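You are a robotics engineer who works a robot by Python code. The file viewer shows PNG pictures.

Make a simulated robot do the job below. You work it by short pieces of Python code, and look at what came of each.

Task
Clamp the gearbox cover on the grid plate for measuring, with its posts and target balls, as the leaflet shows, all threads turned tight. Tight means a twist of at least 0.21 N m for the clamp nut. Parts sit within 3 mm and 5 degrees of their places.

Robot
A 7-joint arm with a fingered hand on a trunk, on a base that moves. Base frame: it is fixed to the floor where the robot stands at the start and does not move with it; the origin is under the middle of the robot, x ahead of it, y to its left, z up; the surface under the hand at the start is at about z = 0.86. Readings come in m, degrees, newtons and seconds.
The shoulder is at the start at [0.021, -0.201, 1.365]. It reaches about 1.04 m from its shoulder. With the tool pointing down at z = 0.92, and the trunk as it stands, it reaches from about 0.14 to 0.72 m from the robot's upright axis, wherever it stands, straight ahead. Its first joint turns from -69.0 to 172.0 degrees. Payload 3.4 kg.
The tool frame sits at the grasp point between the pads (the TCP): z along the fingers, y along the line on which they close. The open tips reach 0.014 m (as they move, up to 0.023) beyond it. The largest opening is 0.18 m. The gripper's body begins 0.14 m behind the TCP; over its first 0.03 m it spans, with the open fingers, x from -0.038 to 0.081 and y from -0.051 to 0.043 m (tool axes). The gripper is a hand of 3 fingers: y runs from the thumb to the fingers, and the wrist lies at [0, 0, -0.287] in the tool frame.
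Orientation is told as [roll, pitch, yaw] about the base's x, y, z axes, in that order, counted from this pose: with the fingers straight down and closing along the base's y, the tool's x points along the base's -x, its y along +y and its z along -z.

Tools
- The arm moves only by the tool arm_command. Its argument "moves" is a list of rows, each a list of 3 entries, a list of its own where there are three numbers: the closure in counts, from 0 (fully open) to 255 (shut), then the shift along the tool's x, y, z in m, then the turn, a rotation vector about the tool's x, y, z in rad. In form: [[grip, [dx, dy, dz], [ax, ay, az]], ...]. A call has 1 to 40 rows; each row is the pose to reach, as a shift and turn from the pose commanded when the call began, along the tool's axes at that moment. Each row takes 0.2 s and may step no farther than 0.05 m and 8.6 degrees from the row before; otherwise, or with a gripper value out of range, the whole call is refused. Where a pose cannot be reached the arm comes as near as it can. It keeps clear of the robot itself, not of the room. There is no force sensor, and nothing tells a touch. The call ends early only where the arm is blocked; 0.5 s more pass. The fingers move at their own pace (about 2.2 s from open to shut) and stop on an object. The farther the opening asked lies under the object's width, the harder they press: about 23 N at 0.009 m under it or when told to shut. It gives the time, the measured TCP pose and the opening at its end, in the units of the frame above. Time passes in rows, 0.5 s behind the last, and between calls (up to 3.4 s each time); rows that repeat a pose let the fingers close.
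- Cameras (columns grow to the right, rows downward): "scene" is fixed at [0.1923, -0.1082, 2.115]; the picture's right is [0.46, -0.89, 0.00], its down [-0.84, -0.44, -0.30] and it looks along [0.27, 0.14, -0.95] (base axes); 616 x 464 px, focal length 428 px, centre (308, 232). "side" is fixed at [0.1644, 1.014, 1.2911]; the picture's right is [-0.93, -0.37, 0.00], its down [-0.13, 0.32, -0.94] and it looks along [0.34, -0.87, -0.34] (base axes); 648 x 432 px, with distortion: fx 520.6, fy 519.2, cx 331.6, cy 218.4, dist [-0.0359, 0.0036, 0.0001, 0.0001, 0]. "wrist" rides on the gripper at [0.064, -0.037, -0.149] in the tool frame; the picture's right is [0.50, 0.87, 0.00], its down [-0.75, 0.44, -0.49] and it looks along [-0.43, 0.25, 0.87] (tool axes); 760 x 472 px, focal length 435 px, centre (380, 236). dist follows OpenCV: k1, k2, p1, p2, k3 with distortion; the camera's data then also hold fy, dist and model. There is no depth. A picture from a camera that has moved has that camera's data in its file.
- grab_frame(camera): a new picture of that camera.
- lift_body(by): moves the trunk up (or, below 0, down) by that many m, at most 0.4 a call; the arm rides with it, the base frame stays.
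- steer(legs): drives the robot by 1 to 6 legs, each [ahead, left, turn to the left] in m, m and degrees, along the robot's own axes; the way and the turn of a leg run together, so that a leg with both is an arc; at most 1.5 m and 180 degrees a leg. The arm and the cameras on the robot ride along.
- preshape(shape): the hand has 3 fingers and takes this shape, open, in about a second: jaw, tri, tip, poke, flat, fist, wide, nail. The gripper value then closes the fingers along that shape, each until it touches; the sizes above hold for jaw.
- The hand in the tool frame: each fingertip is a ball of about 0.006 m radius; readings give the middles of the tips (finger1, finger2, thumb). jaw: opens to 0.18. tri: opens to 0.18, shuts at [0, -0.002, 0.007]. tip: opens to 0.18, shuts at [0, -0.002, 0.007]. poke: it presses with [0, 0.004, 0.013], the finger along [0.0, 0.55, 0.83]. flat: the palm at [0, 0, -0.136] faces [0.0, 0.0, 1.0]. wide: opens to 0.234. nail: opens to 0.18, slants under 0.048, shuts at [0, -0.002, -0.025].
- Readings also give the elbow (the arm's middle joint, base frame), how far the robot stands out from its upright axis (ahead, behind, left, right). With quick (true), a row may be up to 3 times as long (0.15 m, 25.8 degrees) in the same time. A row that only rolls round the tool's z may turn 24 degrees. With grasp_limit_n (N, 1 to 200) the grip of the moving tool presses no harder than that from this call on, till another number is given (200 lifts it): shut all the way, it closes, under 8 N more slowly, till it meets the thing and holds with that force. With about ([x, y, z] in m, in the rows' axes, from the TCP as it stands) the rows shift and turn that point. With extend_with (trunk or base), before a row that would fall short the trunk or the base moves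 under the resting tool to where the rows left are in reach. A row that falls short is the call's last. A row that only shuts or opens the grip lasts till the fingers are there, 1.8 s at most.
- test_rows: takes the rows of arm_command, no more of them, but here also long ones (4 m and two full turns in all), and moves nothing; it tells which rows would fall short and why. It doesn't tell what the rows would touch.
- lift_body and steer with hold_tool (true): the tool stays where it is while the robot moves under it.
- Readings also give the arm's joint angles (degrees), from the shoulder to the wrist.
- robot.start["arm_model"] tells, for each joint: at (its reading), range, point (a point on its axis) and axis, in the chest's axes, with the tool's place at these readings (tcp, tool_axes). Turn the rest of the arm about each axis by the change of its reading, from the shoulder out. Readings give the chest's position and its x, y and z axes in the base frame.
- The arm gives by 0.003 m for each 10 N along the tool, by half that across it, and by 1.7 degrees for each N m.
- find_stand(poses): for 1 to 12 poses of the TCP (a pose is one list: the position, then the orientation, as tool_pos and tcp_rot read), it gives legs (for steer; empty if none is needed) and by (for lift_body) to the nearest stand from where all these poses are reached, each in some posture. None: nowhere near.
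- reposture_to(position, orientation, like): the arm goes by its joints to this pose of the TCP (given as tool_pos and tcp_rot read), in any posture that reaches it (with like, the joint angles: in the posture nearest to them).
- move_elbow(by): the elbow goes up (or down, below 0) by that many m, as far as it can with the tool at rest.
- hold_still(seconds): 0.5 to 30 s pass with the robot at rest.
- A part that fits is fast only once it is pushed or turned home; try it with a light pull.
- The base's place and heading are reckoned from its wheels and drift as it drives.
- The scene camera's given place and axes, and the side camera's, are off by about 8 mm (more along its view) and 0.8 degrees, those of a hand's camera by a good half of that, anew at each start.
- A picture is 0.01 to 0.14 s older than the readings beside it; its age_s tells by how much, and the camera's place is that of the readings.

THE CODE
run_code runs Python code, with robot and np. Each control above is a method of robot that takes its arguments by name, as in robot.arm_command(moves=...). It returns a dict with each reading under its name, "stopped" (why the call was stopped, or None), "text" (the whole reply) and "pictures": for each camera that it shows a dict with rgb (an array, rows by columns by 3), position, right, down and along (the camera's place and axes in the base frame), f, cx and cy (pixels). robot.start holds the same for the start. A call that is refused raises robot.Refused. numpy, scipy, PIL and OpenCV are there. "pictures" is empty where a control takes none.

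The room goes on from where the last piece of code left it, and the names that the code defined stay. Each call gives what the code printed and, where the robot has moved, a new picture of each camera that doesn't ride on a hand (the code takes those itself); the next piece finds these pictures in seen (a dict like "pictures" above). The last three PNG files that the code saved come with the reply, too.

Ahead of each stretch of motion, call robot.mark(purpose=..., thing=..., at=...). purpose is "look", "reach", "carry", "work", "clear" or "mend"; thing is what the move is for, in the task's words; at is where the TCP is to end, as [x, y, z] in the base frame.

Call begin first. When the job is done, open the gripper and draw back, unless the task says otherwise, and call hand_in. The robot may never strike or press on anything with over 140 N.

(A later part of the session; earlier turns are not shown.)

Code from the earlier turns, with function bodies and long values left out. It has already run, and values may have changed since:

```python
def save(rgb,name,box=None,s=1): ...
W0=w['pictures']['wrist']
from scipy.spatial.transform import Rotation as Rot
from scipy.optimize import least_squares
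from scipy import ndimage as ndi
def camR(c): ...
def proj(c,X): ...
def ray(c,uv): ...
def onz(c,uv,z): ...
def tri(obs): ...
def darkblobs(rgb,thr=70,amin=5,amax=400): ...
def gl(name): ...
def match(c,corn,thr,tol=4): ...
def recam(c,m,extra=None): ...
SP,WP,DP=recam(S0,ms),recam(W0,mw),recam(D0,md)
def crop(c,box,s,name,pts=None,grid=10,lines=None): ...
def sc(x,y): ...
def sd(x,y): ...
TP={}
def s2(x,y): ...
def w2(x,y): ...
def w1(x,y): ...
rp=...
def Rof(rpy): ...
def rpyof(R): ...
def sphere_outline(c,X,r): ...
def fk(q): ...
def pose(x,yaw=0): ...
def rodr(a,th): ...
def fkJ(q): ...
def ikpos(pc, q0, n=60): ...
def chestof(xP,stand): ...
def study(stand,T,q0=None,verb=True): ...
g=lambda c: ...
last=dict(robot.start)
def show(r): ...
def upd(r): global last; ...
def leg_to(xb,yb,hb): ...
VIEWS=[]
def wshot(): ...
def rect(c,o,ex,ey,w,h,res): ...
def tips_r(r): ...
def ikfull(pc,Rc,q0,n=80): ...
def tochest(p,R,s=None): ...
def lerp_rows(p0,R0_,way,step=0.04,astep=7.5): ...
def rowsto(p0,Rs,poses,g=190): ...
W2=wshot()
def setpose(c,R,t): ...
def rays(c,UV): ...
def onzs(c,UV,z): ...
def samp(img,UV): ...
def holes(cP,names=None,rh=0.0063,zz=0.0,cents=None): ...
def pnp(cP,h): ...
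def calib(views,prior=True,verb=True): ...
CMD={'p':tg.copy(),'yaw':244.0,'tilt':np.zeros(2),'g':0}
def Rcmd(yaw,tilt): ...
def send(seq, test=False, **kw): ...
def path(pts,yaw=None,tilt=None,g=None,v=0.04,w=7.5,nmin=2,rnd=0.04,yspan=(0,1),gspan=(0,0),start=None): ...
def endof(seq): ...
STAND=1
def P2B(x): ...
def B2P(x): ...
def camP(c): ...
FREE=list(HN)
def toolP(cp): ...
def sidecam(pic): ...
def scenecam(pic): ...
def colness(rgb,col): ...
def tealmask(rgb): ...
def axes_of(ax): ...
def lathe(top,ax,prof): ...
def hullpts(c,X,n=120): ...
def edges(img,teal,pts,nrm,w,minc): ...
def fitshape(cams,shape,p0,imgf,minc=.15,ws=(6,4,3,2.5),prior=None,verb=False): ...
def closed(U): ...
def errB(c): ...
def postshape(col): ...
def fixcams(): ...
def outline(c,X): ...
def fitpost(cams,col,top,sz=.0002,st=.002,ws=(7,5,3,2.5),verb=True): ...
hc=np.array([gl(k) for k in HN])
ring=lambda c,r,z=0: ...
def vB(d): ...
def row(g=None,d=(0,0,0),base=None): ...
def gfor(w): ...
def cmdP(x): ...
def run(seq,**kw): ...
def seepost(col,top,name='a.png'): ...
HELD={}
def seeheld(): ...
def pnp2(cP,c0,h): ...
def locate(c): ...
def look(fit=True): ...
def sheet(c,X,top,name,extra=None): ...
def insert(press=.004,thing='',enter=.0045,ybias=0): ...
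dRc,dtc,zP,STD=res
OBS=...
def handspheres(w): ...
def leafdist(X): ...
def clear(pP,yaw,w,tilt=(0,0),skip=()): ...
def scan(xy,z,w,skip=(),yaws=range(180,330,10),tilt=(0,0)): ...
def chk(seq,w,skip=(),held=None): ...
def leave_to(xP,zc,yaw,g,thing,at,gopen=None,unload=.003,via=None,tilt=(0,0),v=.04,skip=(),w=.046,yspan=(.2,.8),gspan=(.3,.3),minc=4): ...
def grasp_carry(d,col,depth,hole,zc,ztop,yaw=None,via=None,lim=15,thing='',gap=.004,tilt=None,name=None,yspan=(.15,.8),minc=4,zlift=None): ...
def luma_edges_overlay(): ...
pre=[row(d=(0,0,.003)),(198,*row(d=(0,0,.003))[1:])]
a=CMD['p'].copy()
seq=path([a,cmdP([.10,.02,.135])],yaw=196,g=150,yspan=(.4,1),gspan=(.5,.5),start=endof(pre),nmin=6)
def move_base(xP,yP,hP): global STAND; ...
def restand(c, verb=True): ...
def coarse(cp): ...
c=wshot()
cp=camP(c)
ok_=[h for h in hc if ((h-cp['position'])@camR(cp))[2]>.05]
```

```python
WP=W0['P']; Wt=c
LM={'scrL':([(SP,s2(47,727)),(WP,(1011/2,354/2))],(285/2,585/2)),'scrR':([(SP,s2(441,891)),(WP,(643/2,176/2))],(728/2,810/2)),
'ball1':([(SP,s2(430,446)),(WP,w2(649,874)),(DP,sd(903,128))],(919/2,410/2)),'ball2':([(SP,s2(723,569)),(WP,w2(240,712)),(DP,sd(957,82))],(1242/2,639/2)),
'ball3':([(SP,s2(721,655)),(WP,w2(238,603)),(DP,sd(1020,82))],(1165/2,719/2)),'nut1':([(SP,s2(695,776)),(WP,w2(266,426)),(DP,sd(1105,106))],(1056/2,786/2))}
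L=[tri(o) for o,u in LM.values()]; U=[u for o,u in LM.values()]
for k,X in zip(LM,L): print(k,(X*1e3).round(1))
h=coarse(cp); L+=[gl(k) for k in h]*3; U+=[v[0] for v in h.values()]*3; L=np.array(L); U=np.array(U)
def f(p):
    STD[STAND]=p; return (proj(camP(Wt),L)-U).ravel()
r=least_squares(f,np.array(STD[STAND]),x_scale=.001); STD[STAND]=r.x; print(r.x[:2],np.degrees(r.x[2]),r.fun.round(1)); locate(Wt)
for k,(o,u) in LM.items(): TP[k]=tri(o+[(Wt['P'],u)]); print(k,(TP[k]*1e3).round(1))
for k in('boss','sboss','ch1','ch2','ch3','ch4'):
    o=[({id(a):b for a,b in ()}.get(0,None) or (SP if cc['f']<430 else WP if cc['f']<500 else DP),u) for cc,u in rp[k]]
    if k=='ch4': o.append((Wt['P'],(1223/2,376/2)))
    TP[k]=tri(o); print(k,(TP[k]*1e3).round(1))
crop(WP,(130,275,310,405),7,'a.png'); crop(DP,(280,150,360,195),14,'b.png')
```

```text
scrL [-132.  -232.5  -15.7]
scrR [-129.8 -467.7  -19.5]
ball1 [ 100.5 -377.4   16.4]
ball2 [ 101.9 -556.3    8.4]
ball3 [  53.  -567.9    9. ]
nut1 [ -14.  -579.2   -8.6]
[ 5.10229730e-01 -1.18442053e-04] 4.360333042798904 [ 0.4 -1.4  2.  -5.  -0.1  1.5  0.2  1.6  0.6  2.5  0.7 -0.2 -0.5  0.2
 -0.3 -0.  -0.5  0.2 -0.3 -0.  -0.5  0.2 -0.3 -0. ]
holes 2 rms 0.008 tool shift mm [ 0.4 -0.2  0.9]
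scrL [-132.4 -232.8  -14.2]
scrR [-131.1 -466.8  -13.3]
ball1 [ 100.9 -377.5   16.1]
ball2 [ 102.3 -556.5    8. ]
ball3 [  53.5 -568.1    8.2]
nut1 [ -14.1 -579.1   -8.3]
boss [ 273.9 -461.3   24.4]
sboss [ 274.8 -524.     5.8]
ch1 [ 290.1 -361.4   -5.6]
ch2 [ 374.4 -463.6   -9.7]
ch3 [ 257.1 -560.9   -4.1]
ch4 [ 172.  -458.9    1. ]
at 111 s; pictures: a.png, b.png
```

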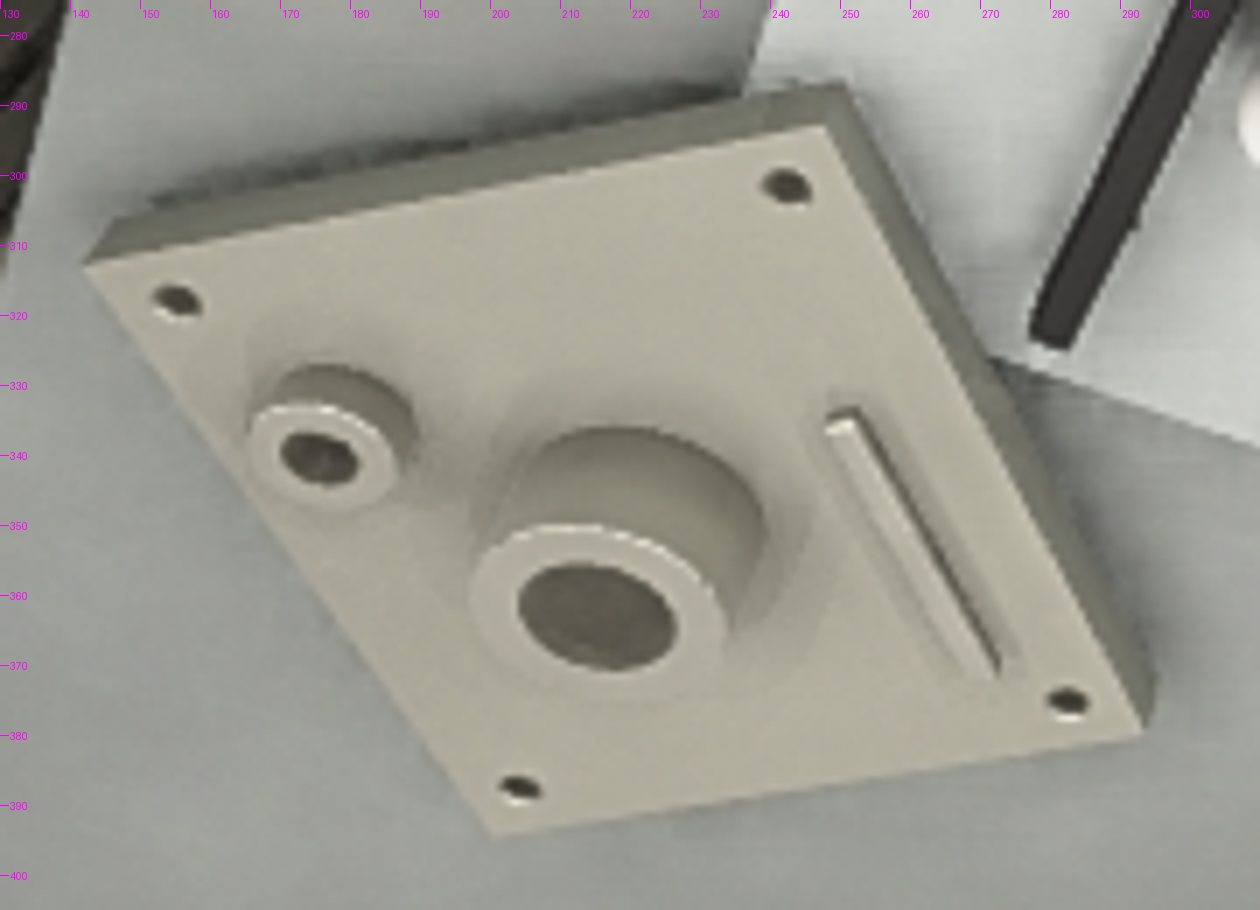

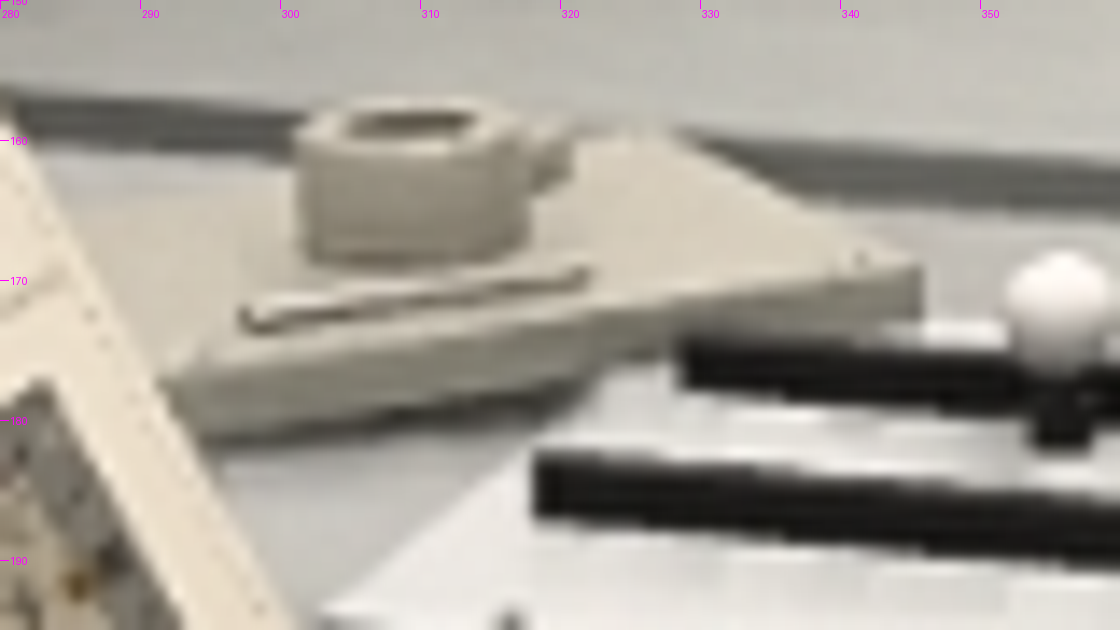

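```python
E=np.array([0,0,.0005])
E=errB(Wt); print(E)
seq=path([cmdP([.262,-.447,.10]),cmdP([.2735,-.4605,.062])],yaw=193,g=152,rnd=.05)
run(seq)
Wc=look(); print(toolP(Wc['P'])[0]); crop(Wc['P'],(0,0,760,472),2,'a.png',grid=50,pts=proj(Wc['P'],np.array([TP[k] for k in('boss','sboss','ch1','ch2','ch3','ch4')])))
```

```text
[-0.00270832 -0.00183405  0.0002863 ]
{'stopped': None, 'time': 113.6, 'tool_pos': [0.8182, -0.4396, 0.9484], 'tcp_rot': [0.0, 0.0, -166.7], 'grip_width': 0.0725} q [68.4, 63.5, -73.6, 49.3, -95.4, 81.0, -101.7]
no holes
[ 0.27380354 -0.46133434  0.05967271]
at 114 s; pictures: scene, side, a.png
```

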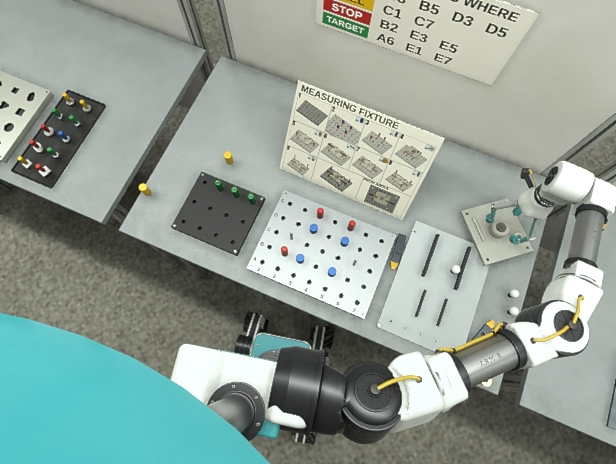

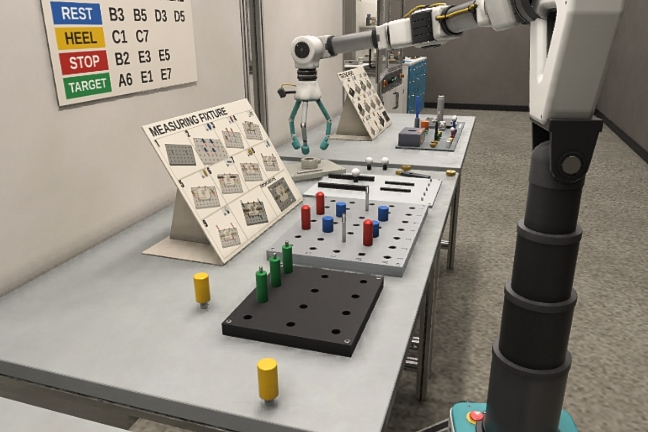

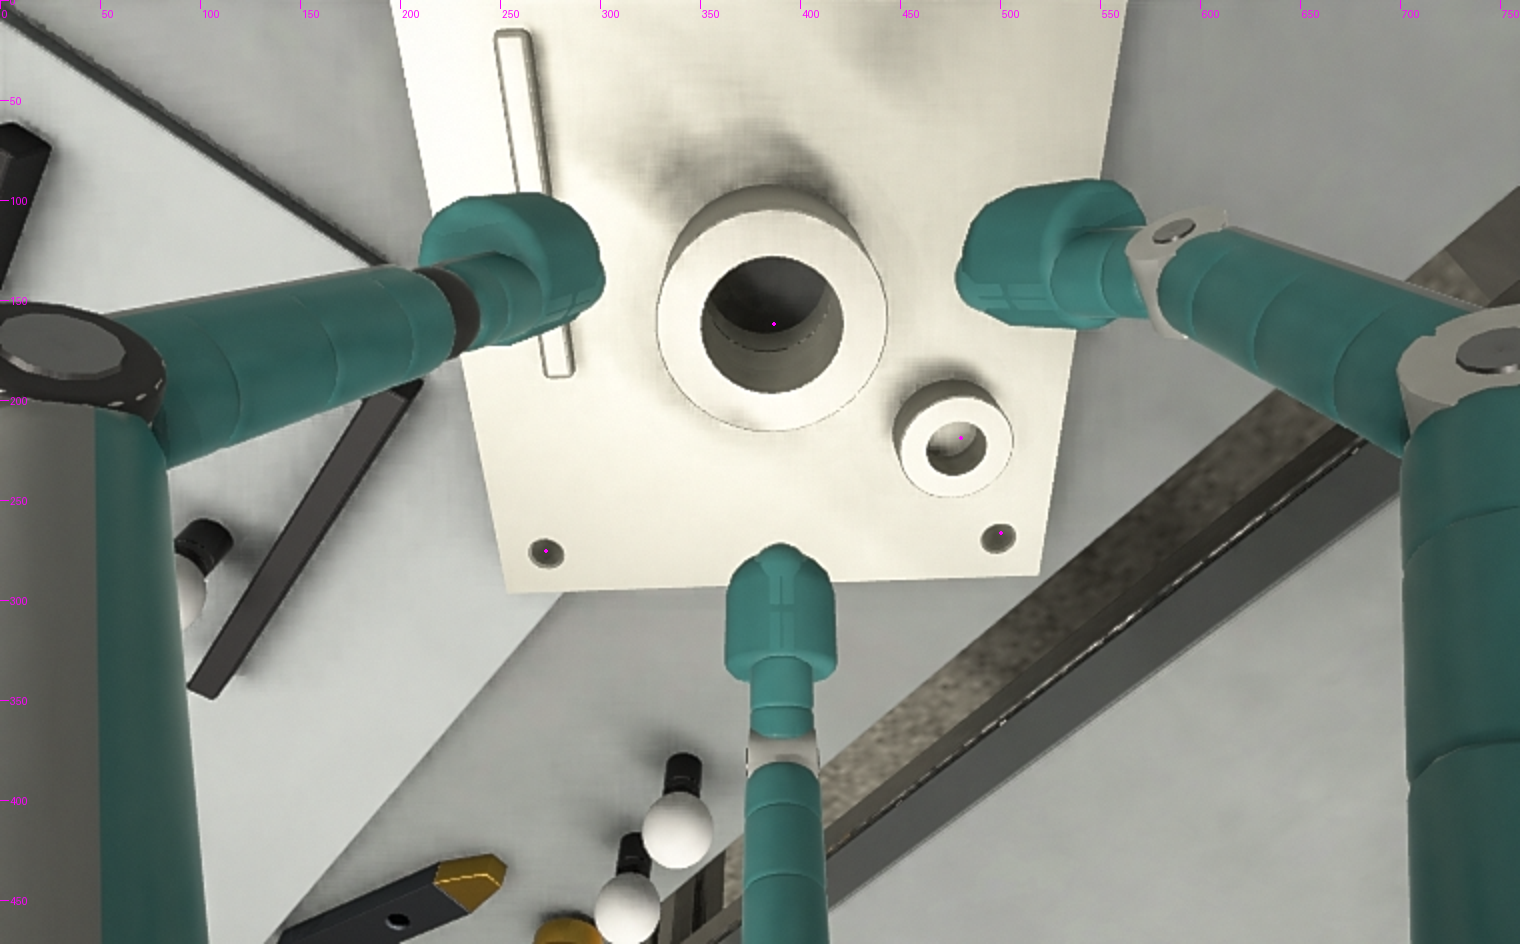

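```python
def circ(cx,cy,z,r,n=48,a0=0,a1=360):
    t=np.radians(np.linspace(a0,a1,n)); return np.stack([cx+r*np.cos(t),cy+r*np.sin(t),z+0*t],1)
def seg(a,b,n=30,m=.04): return np.array(a,float)+np.linspace(m,1-m,n)[:,None]*(np.array(b,float)-np.array(a,float))
def findedge(g,tl,U,w,ming,pol=0):
    T=np.gradient(U,axis=0); T/=np.linalg.norm(T,axis=1)[:,None]+1e-12; N=np.stack([T[:,1],-T[:,0]],1)
    ts=np.arange(-w-1,w+1.01,.25); S=U[:,None]+ts[None,:,None]*N[:,None]
    v=(samp(g,S)+samp(g,S+T[:,None]*.8)+samp(g,S-T[:,None]*.8))/3; dv=ndi.gaussian_filter1d(v,2.2,axis=1,order=1,mode='nearest')*4
    a=np.abs(dv) if pol==0 else dv*pol; a[:,:4]=0; a[:,-4:]=0; j=a.argmax(1); i=np.arange(len(U)); j=np.clip(j,1,len(ts)-2)
    den=a[i,j-1]-2*a[i,j]+a[i,j+1]; e=ts[j]+.25*np.clip(.5*(a[i,j-1]-a[i,j+1])/np.where(den==0,1,den),-1,1)
    ok=(a[i,j]>ming)&(j>4)&(j<len(ts)-5)&(samp(tl,S).max(1)<.5)&(S[...,0].min(1)>1)&(S[...,1].min(1)>1)&(S[...,0].max(1)<g.shape[1]-1)&(S[...,1].max(1)<g.shape[0]-1)
    return U+N*e[:,None],N,ok
def fingermask(c):
    t=tealmask(c['rgb'])>.5; t=ndi.binary_opening(t,iterations=1); t=ndi.binary_closing(t,iterations=6); return ndi.binary_dilation(t,iterations=2).astype(float)
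def fitcurves(cams,curves,p0,ws=(8,5,3,2),ming=4,prior=None,chan=None,verb=True):
    p=np.array(p0,float); G=[((np.asarray(c['rgb']).astype(float).mean(2) if chan is None else chan(c['rgb'])),fingermask(c)) for c in cams]
    for w in ws:
        ED=[[findedge(g,tl,proj(c,X),w,ming) for X in curves(p,i)] for i,(c,(g,tl)) in enumerate(zip(cams,G))]
        def f(q):
            res=[]
            for i,c in enumerate(cams):
                for X,(e,n,ok) in zip(curves(q*1e-3,i),ED[i]): res.append(((proj(c,X)-e)*n).sum(1)[ok])
            if prior is not None: res.append(prior(q*1e-3))
            return np.concatenate(res)
        r=least_squares(f,p*1e3,loss='cauchy',f_scale=max(.35,w/6)); p=r.x*1e-3
    if verb: print('pts',[sum(e[2].sum() for e in E_) for E_ in ED],'med',np.median(np.abs(r.fun)).round(2))
    return p
def poseR(p): return Rot.from_rotvec([p[3]*10,p[4]*10,0]).as_matrix()@rodr([0,0,1],p[5]*10)
CV=np.array([.08,.09,.066,.076,.026,.016,.028,.048,-.04,.008,.012,.005])
def covcurves(p,cv=None):
    a,b,ha,hb,ro,ri,h,sx,sy,sr,sh,hr=CV if cv is None else cv
    C=[seg([a,b,0],[a,-b,0]),seg([a,-b,0],[-a,-b,0]),seg([-a,-b,0],[-a,b,0]),seg([-a,b,0],[a,b,0]),circ(0,0,h,ri),circ(0,0,h,ro),circ(sx,sy,sh,sr,24)]+[circ(i*ha,j*hb,0,hr,20) for i in(1,-1) for j in(1,-1)]
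    R=poseR(p); return [c@R.T+p[:3] for c in C]
p0=np.r_[.2732,-.4612,-.003,0,.003,np.radians(-50.5)/10]
pc=fitcurves([Wc['P']],lambda p,i:covcurves(p),p0); print((pc[:3]*1e3).round(1),np.degrees(pc[3:]*10).round(2))
q=fitcurves([Wc['P'],WP,SP],lambda p,i:covcurves(p[:6]+(np.r_[p[18:21],0,0,0] if i==0 else 0),p[6:18]),np.r_[pc,CV,0,0,0],ws=(3,2,2),prior=lambda q:q[18:21]/.001)
print((q[:3]*1e3).round(1),np.degrees(q[3:6]*10).round(2),(q[6:]*1e3).round(2))
crop(Wc['P'],(180,0,600,310),3.3,'a.png',lines=[proj(Wc['P'],X) for X in covcurves(q[:6]+np.r_[q[18:21],0,0,0],q[6:18])])
crop(WP,(130,275,310,405),6,'b.png',lines=[proj(WP,X) for X in covcurves(q[:6],q[6:18])])
```

```text
pts [np.int64(223)] med 0.27
[ 271.5 -461.7   -4.4] [ 5.000e-02  2.590e+00 -5.014e+01]
pts [np.int64(222), np.int64(300), np.int64(298)] med 0.13
[ 272.8 -461.1   -3.8] [ 5.000e-02  2.520e+00 -5.017e+01] [ 7.979e+01  8.984e+01  6.597e+01  7.589e+01  2.544e+01  1.584e+01
  2.808e+01  4.806e+01 -4.006e+01  7.820e+00  1.223e+01  4.400e+00
 -1.010e+00 -3.700e-01 -1.000e-02]
at 114 s; pictures: a.png, b.png
```

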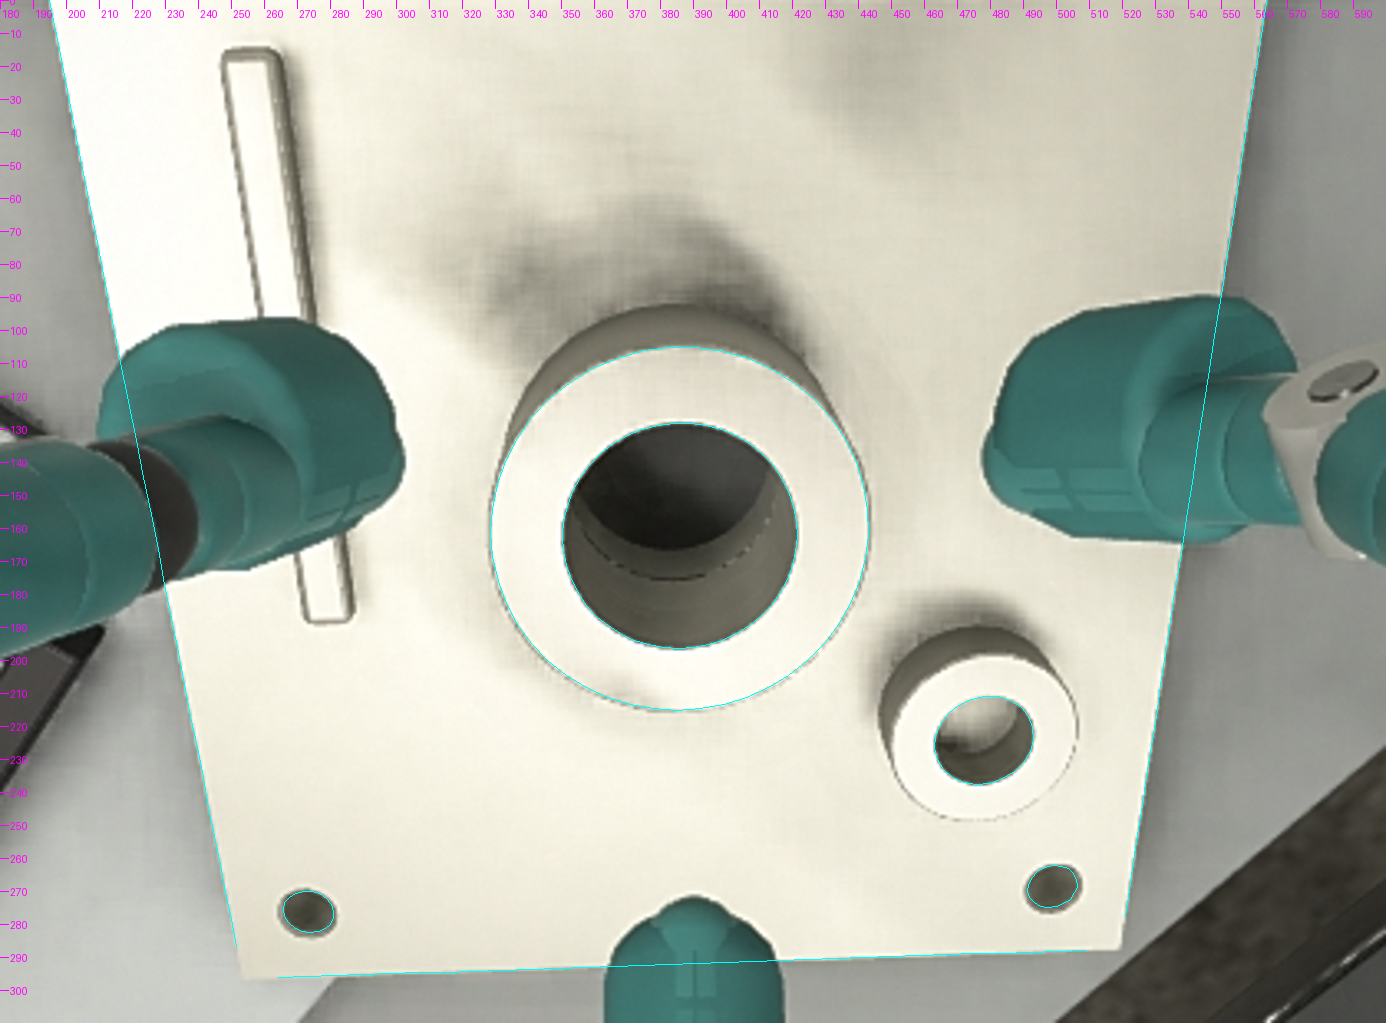

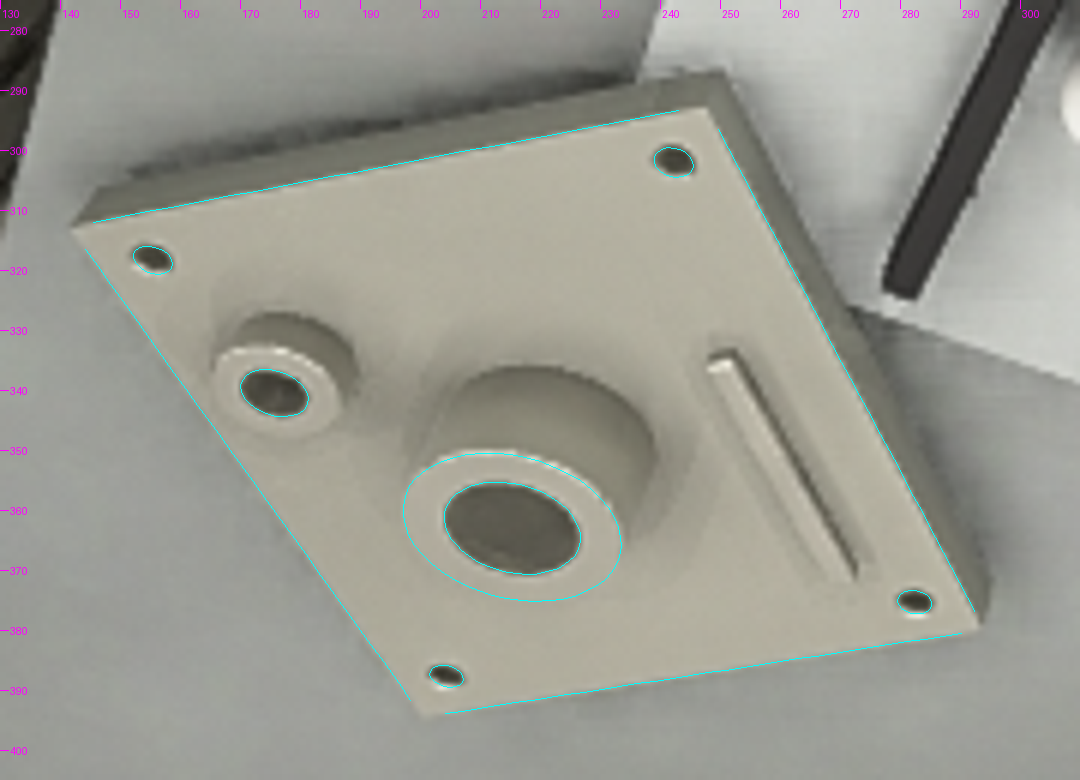

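```python
CV=np.array([.0798,.0898,.066,.076,.0255,.0158,.028,.048,-.04,.0078,.012,.0044])
pcov=q[:6]+np.r_[q[18:21],0,0,0]; n=poseR(pcov)[:,2]; pt_,Rt_=toolP(Wc['P'])
rv=np.cross(-Rt_[:,2],n); tilt=CMD['tilt']+np.degrees(vB(rv)[:2]); print(tilt)
GCc=np.array([.0012,.0008,0])
tgtP=pcov[:3]+n*.0205-Rt_@GCc; tgt=CMD['p']+vB(tgtP-pt_); print(tgtP-pt_)
seq=path([tgt],tilt=tilt,nmin=5,yspan=(0,.6)); seq+=[(255,*seq[-1][1:])]
r=run(seq,grasp_limit_n=200); print(tips_r(r))
def seecover(p0,name='a.png',ws=(8,5,3,2)):
    c=look(); pt_,Rt_=toolP(c['P']); p=fitcurves([c['P']],lambda p,i:covcurves(p),p0(pt_,Rt_) if callable(p0) else p0,ws=ws)
    print('cover',(p[:3]*1e3).round(1),np.degrees(p[3:]*10).round(2),'tool',(pt_*1e3).round(1))
    Rc=poseR(p); COV.update(t=Rt_.T@(p[:3]-pt_),R=Rt_.T@Rc,p=p,tool=(pt_,Rt_)); print('in tool',(COV['t']*1e3).round(1),np.degrees(COV['R'][:2,2]).round(2))
    crop(c['P'],(0,0,760,472),2,name,lines=[proj(c['P'],X) for X in covcurves(p)],grid=50); return p
COV={}
def covguess(pt_,Rt_):
    Rc=Rt_@COV['R']; yaw=np.arctan2(Rc[1,0],Rc[0,0]); rv=np.cross([0,0,1],Rc[:,2]); return np.r_[pt_+Rt_@COV['t'],rv[0]/10,rv[1]/10,yaw/10]
p=seecover(pcov)
if r['grip_width']>.045:
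    robot.mark(purpose='carry',thing='gearbox cover onto the rests',at=P2B([.01,0,.0625]).round(3).tolist())
    r=run(path([CMD['p']+[0,0,.025]],nmin=4)); p=seecover(covguess)
```

```text
[-0.26337914  2.59497275]
[-0.00241176  0.00049714 -0.04303506]
{'stopped': None, 'time': 116.7, 'tool_pos': [0.8152, -0.4374, 0.9054], 'tcp_rot': [-0.7, -2.7, -166.9], 'grip_width': 0.0454} q [65.9, 58.9, -74.2, 41.6, -94.8, 79.8, -105.0]
[[0.0253, 0.0149, 0.0079], [-0.0246, 0.0136, 0.0076], [0.0, -0.0257, 0.0059]]
no holes
pts [np.int64(212)] med 0.22
cover [ 272.3 -461.    -2.9] [  0.84   2.54 -50.27] tool [ 272.1 -459.    17.8]
in tool [ 0.8  2.2 20.7] [-0.24  0.55]
{'stopped': None, 'time': 118.7, 'tool_pos': [0.8133, -0.4394, 0.9331], 'tcp_rot': [-0.7, -2.7, -166.9], 'grip_width': 0.045} q [68.0, 61.1, -74.0, 45.3, -95.4, 82.4, -103.3]
no holes
pts [np.int64(213)] med 0.23
cover [ 270.  -464.1   22. ] [  1.26   2.7  -49.48] tool [ 269.5 -461.7   43.6]
in tool [ 1.1  2.6 21.5] [-0.08  1.05]
at 119 s; pictures: scene, side, a.png
```

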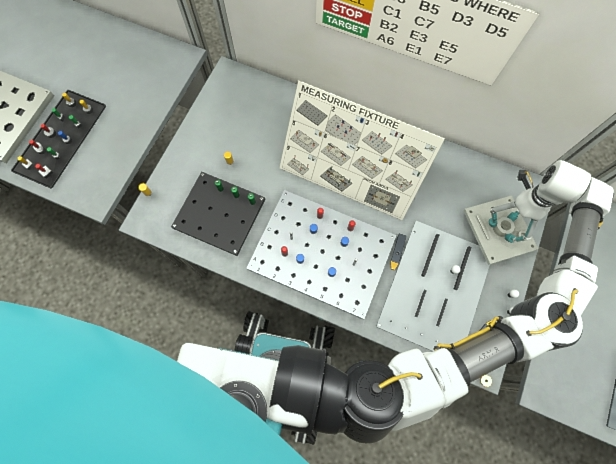

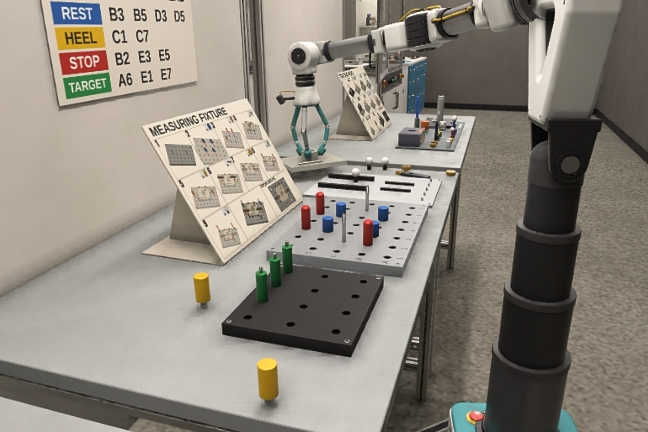

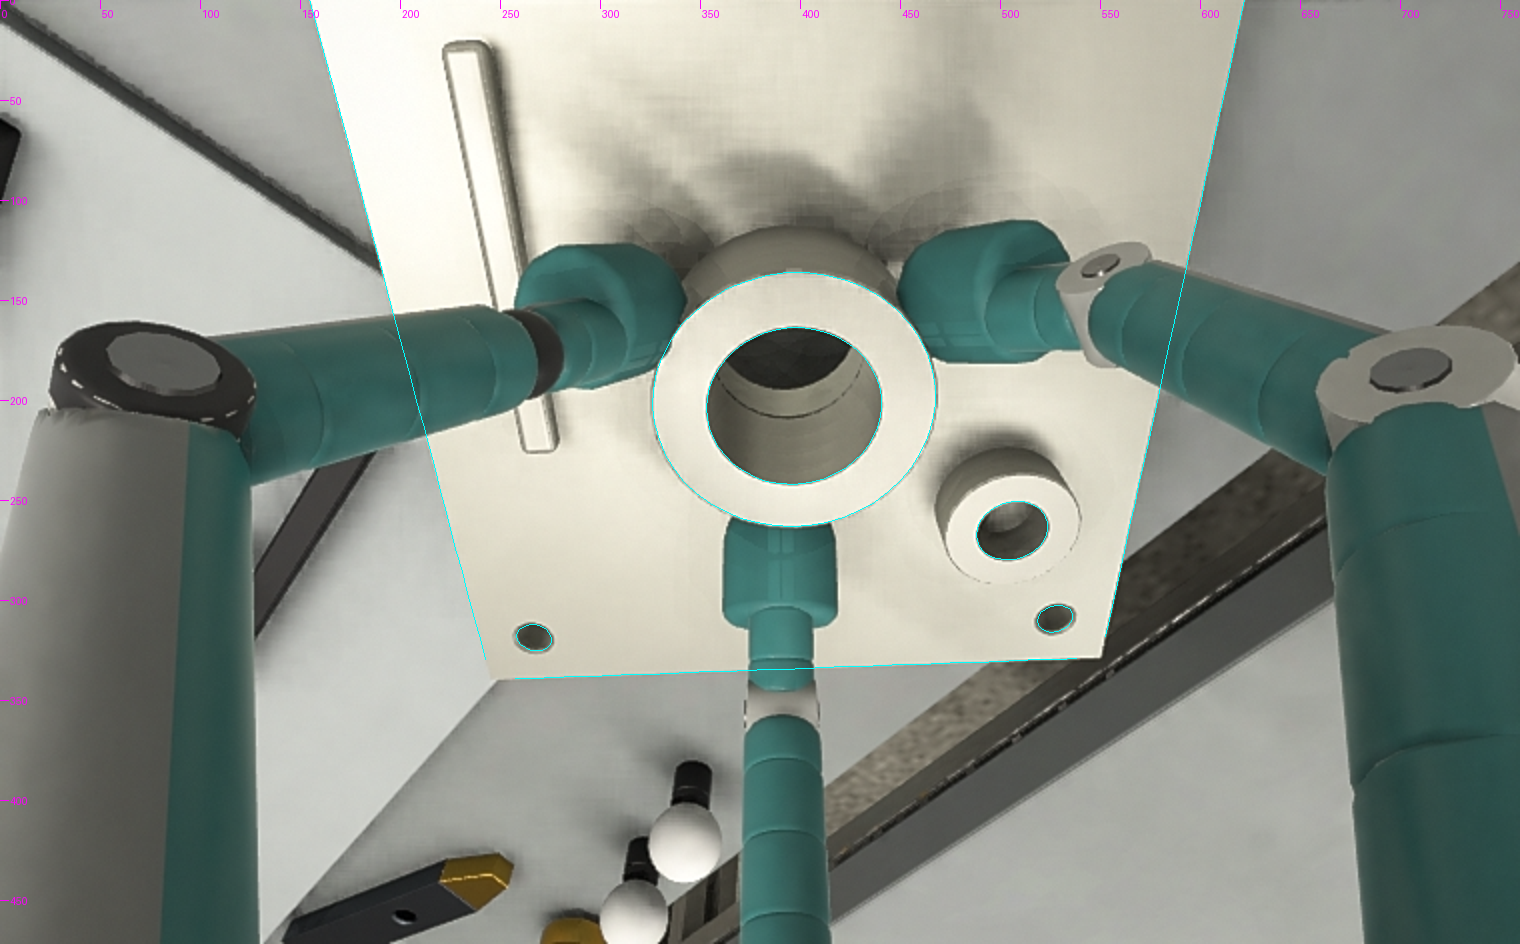

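```python
def yawtilt(RB,near):
    z=-RB[:,2]; rv=np.cross([0,0,1],z); s=np.linalg.norm(rv); rv=rv/s*np.arcsin(s) if s>1e-9 else rv
    Rz=Rot.from_rotvec(rv).as_matrix().T@RB; y=rpyof(Rz)[2]; y=near+((y-near+180)%360-180); return y,np.degrees(rv[:2])
def cmd_for(tool_now,pP,RP,near=None):
    # command that brings the tool (seen at tool_now) to pose pP,RP in the plate frame
    Q=rodr([0,0,1],STD[STAND][2]); dR=Q@RP@tool_now[1].T@Q.T
    y,t=yawtilt(dR@Rcmd(CMD['yaw'],CMD['tilt']),CMD['yaw'] if near is None else near); return CMD['p']+vB(np.array(pP)-tool_now[0]),y,t
def cmd_cover(xyz,yaw=0):
    Rc=rodr([0,0,1],np.radians(yaw)); RP=Rc@COV['R'].T; return cmd_for(COV['tool'],np.array(xyz)-RP@COV['t'],RP)
pB,y,t=cmd_cover([.006,-.002,.084]); print(pB,y,t)
seq=path([cmdP([.25,-.45,.11]),cmdP([.10,-.36,.122]),cmdP([.01,-.10,.122]),pB+[0,0,.016],pB],yaw=y,tilt=t,yspan=(.15,.8),v=.032,rnd=.07)
edge_pts=np.vstack([seg([a,b,-.012],[c_,d_,-.012],12,0) for a,b,c_,d_ in((.08,.09,.08,-.09),(.08,-.09,-.08,-.09),(-.08,-.09,-.08,.09),(-.08,.09,.08,.09))])
Q=rodr([0,0,1],STD[STAND][2])
for g_,p_,y_,t_ in seq:
    Rt2=Q.T@Rcmd(y_,t_); X=B2P(p_-E)+(COV['t']+edge_pts@COV['R'].T)@Rt2.T; print('%.0f/%.0f'%(leafdist(X).min()*1e3,X[:,2].min()*1e3),end=' ')
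print(chk(seq,.05),len(seq))
r=run(seq); p=seecover(covguess)
```

```text
[ 0.51192948 -0.00121519  0.9941555 ] 242.45120623868542 [-0.70488924 -1.12009025]
165/7 162/14 157/25 151/41 141/57 129/69 121/76 123/78 130/81 129/83 117/85 97/86 80/87 78/87 89/87 102/88 115/88 128/88 139/88 146/88 149/88 150/87 149/85 148/81 145/74 143/72 ('stud6', 48.3, 18) 26
{'stopped': None, 'time': 124.7, 'tool_pos': [0.5128, -0.0001, 0.9951], 'tcp_rot': [0.9, 0.0, -117.4], 'grip_width': 0.0441} q [71.6, 41.4, -79.9, 116.4, -104.6, 94.6, -62.9]
no holes
pts [np.int64(201)] med 0.24
cover [ 6.6 -2.1 85. ] [-0.42 -0.1   0.52] tool [  2.9  -1.1 107.1]
in tool [ 1.   3.3 22.1] [0.41 0.64]
at 125 s; pictures: scene, side, a.png
```

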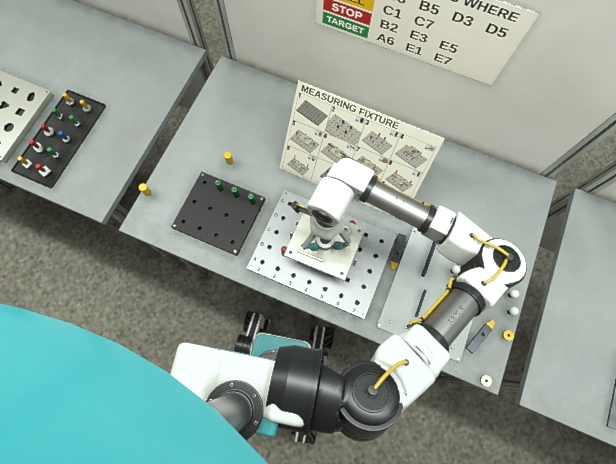

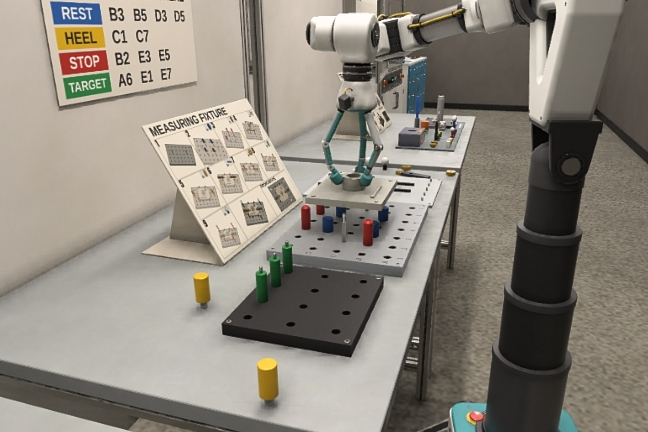

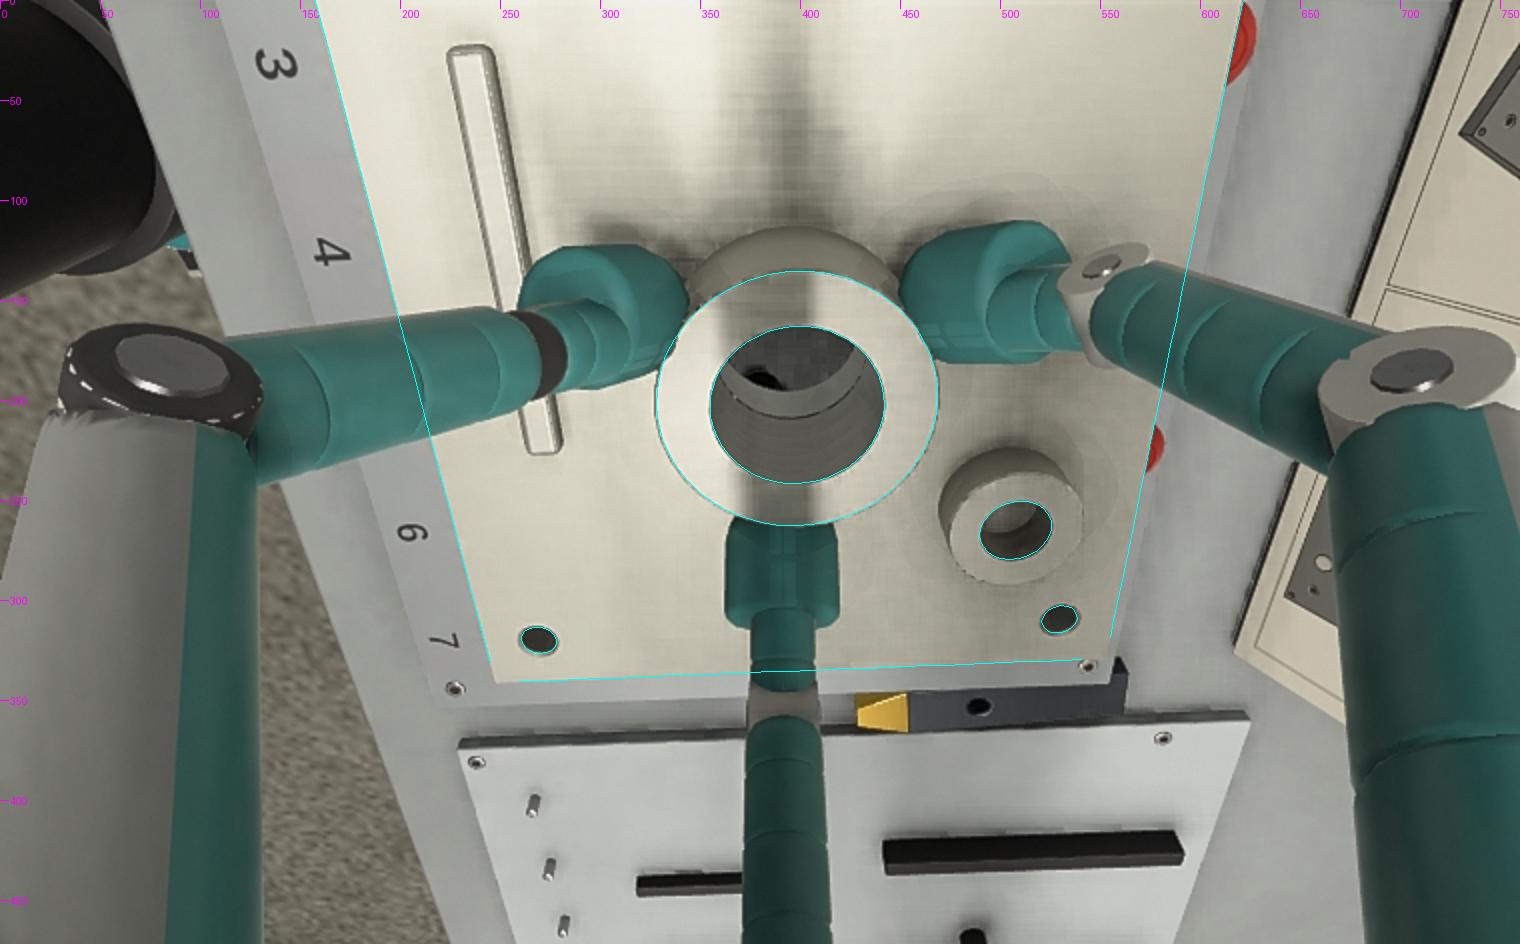

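```python
for u in((553/2,238/2),(1277/2,226/2),(641/2,873/2),(1097/2,869/2)): print((onz(W2['P'],u,0)*1e3).round(1))
c=VIEWS[-1]
def platecurves():
    return [seg([-.135,-.185,0],[-.135,.05,0],40),seg([-.135,-.185,0],[.135,-.185,0],40),seg([.135,-.185,0],[.135,.05,0],40)]
print('check on W2'); print((fitcurves([W2['P']],lambda p,i:[seg([-p[0],-p[1],0],[-p[0],p[1],0]),seg([-p[0],p[1],0],[p[0],p[1],0]),seg([-p[0],-p[1],0],[p[0],-p[1],0])],[.135,.185],ws=(3,2))*1e3).round(2))
for u in((455/2,689/2),(1088/2,666/2)): print((onz(c['P'],u,0)*1e3).round(1))
crop(c['P'],(0,0,760,472),2,'a.png',grid=50,lines=[proj(c['P'],X) for X in platecurves()]+[outline(c['P'],postshape('red')(np.r_[.1,y_,.0527,0,0])) for y_ in(.05,-.05)]+[proj(c['P'],circ(0,0,0,.0065))])
D,S=fixcams()
p2=fitcurves([S,D],lambda p,i:covcurves(p)[:4]+(covcurves(p)[7:] if i==0 else []),p,ws=(2.5,2,1.5),prior=lambda q:(q[3:5]-p[3:5])/.0003); print((p2[:3]*1e3).round(1),np.degrees(p2[3:]*10).round(2))
crop(S,(270,200,380,300),9,'b.png',lines=[proj(S,X) for X in covcurves(p)]); crop(D,(290,150,410,250),9,'c.png',lines=[proj(D,X) for X in covcurves(p)])
```

```text
[-125.3  175.2    0. ]
[125. 175.   0.]
[-125.4 -175.4    0. ]
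[ 124.5 -174.2    0. ]
check on W2
pts [np.int64(85)] med 0.12
[135.03 185.1 ]
[-125.7 -176.9    0. ]
[ 124.9 -176.1    0. ]
pts [np.int64(170), np.int64(93)] med 0.12
[ 6.9 -0.9 85.2] [-0.44 -0.09  0.36]
at 125 s; pictures: a.png, b.png, c.png
```

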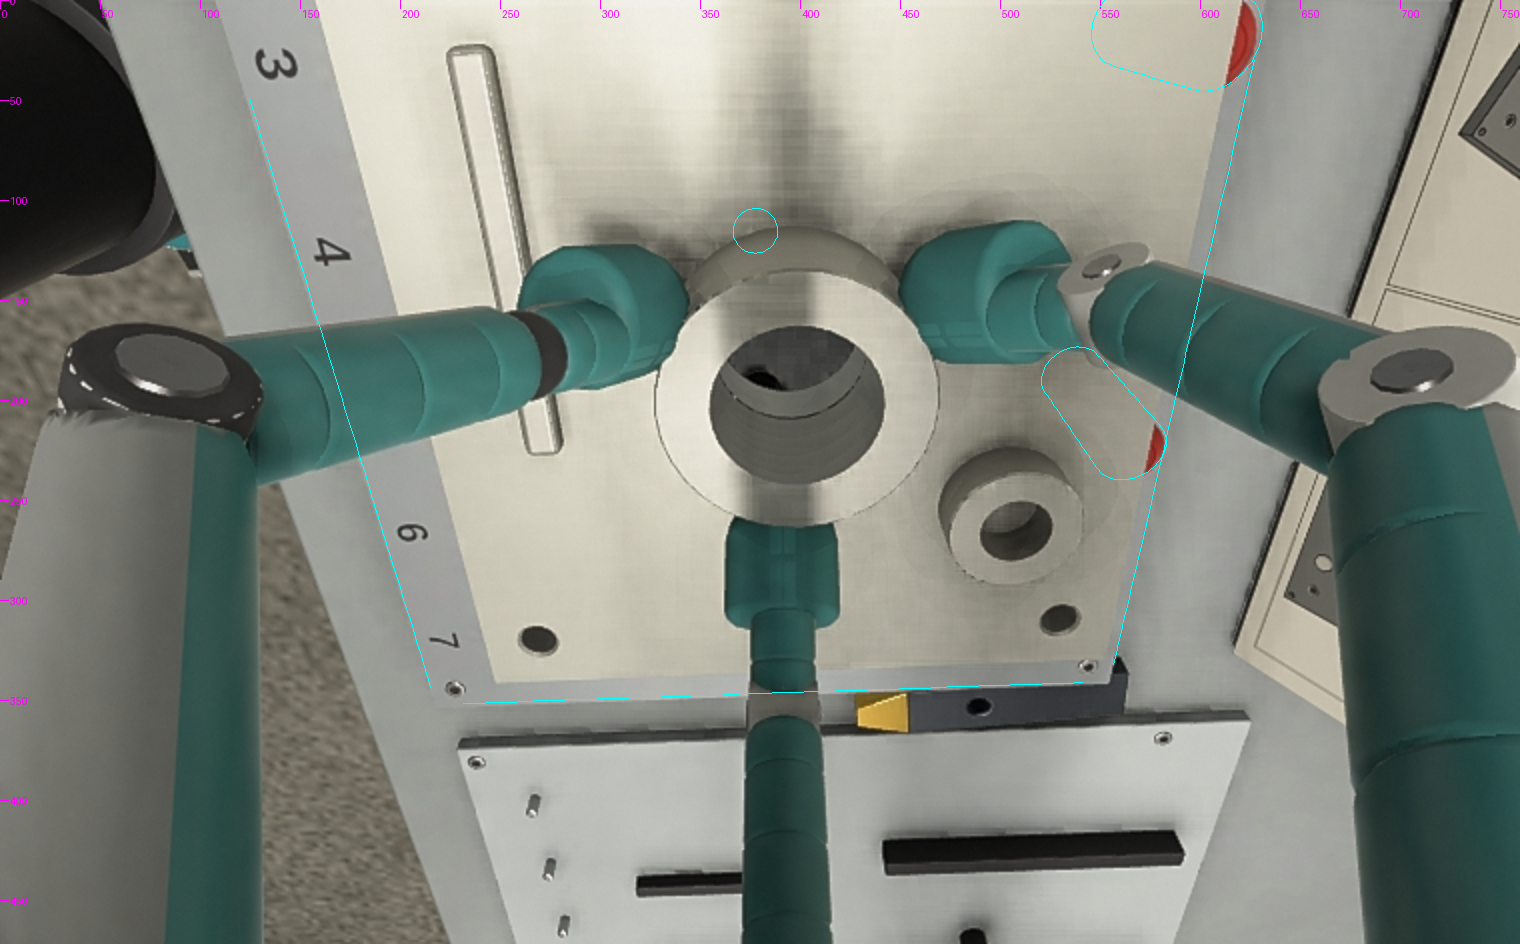

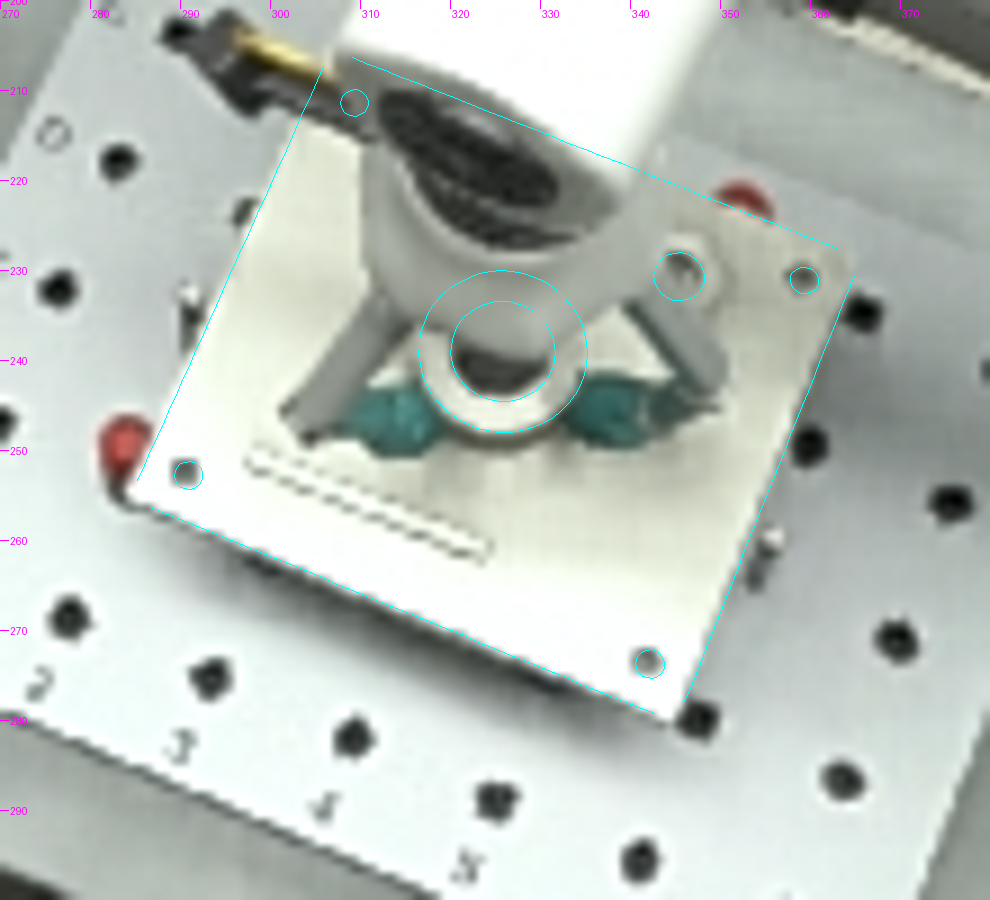

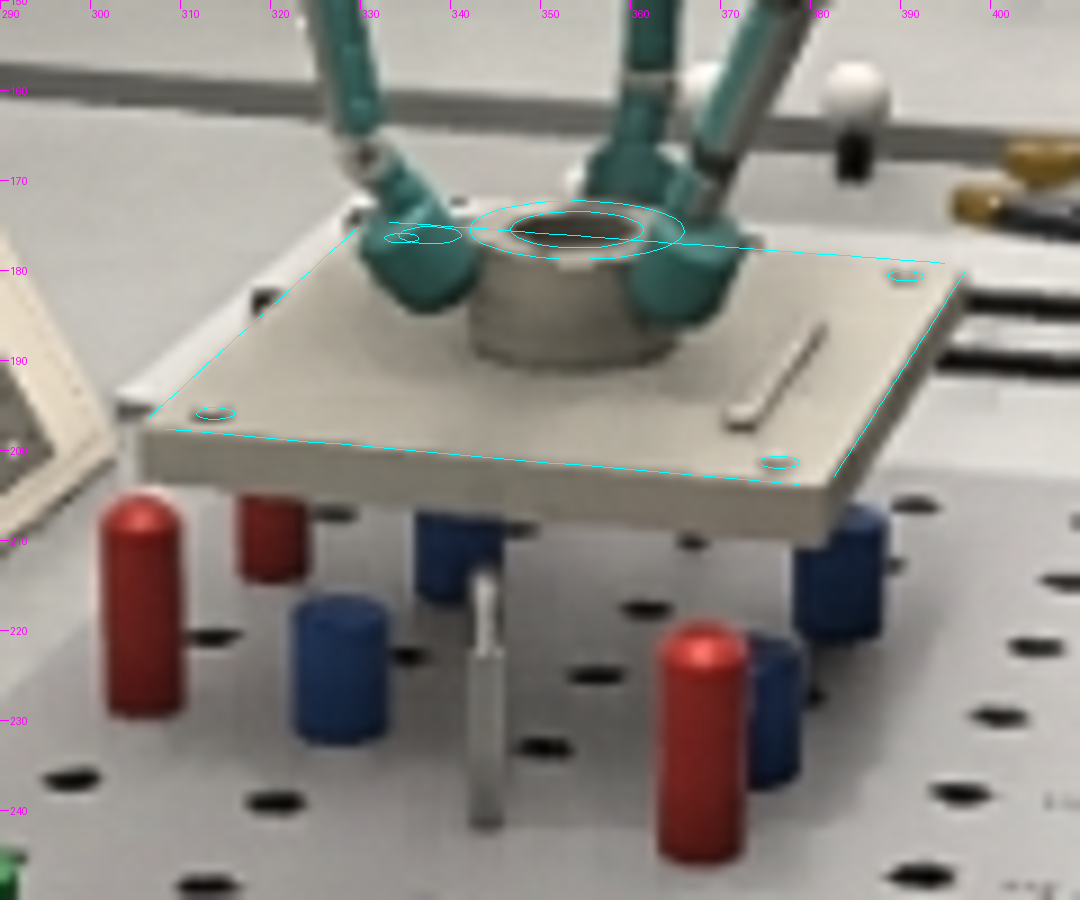

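```python
def shiftcam(c,d): return setpose(c,camR(c),c['position']+np.array(d))
def locate_plate(c,cur=None):
    cur=cur or platecurves(); c0=c['P0']; g=np.asarray(c['rgb']).astype(float).mean(2); tl=fingermask(c); d=np.zeros(4)
    def cam(d): 
        Rz=rodr([0,0,1],d[3]*10); return setpose(c0,Rz@camR(c0),Rz@c0['position']+d[:3])
    for w in(4,2.5,2):
        ED=[findedge(g,tl,proj(cam(d),X),w,3) for X in cur]
        f=lambda q:np.concatenate([((proj(cam(q*1e-3),X)-e)*n).sum(1)[ok] for X,(e,n,ok) in zip(cur,ED)]+[q[:3]/2,q[3:]/.5])
        r=least_squares(f,d*1e3,loss='cauchy',f_scale=.4); d=r.x*1e-3
    print('plate edge fit',[e[2].sum() for e in ED],(d[:3]*1e3).round(2),np.degrees(d[3]*10).round(2)); c['P']=cam(d)
def cover_fixed(p):
    D,S=fixcams(); p2=fitcurves([S,D],lambda p,i:covcurves(p)[:4]+(covcurves(p)[7:] if i==0 else []),p,ws=(2.5,2,1.5),prior=lambda q:(q[3:5]-p[3:5])/.0003)
    print('fixed cams:',(p2[:3]*1e3).round(1),np.degrees(p2[3:]*10).round(2)); crop(S,(270,200,380,300),8,'b.png',lines=[proj(S,X) for X in covcurves(p2)]); crop(D,(290,160,410,260),8,'c.png',lines=[proj(D,X) for X in covcurves(p2)]); return p2
dl=vB([.0004,-.0014,0]); y=CMD['yaw']-.4; t=CMD['tilt']+np.array([.35,.1]); p0=CMD['p'].copy()
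seq=[(255,p0+dl+[0,0,z],y,t) for z in(-.003,-.009,-.017,-.025,-.032,-.037,-.040)]
r=run(seq); p=seecover(covguess); p2=cover_fixed(p)
```

```text
{'stopped': None, 'time': 126.6, 'tool_pos': [0.514, -0.0031, 0.9545], 'tcp_rot': [1.1, 0.5, -117.7], 'grip_width': 0.0441} q [68.2, 41.8, -81.9, 115.1, -109.0, 91.0, -63.7]
holes 6 rms 0.1 tool shift mm [ 0.4  1.1 -0.6]
pts [np.int64(211)] med 0.22
cover [ 8.3 -2.7 43.6] [-0.07 -0.1  -0.04] tool [ 4.6 -1.8 65.7]
in tool [ 1.   3.2 22.2] [0.43 0.95]
pts [np.int64(176), np.int64(92)] med 0.15
fixed cams: [ 8.2 -2.7 44.3] [-0.06 -0.09 -0.06]
at 127 s; pictures: scene, side, a.png, b.png, c.png
```

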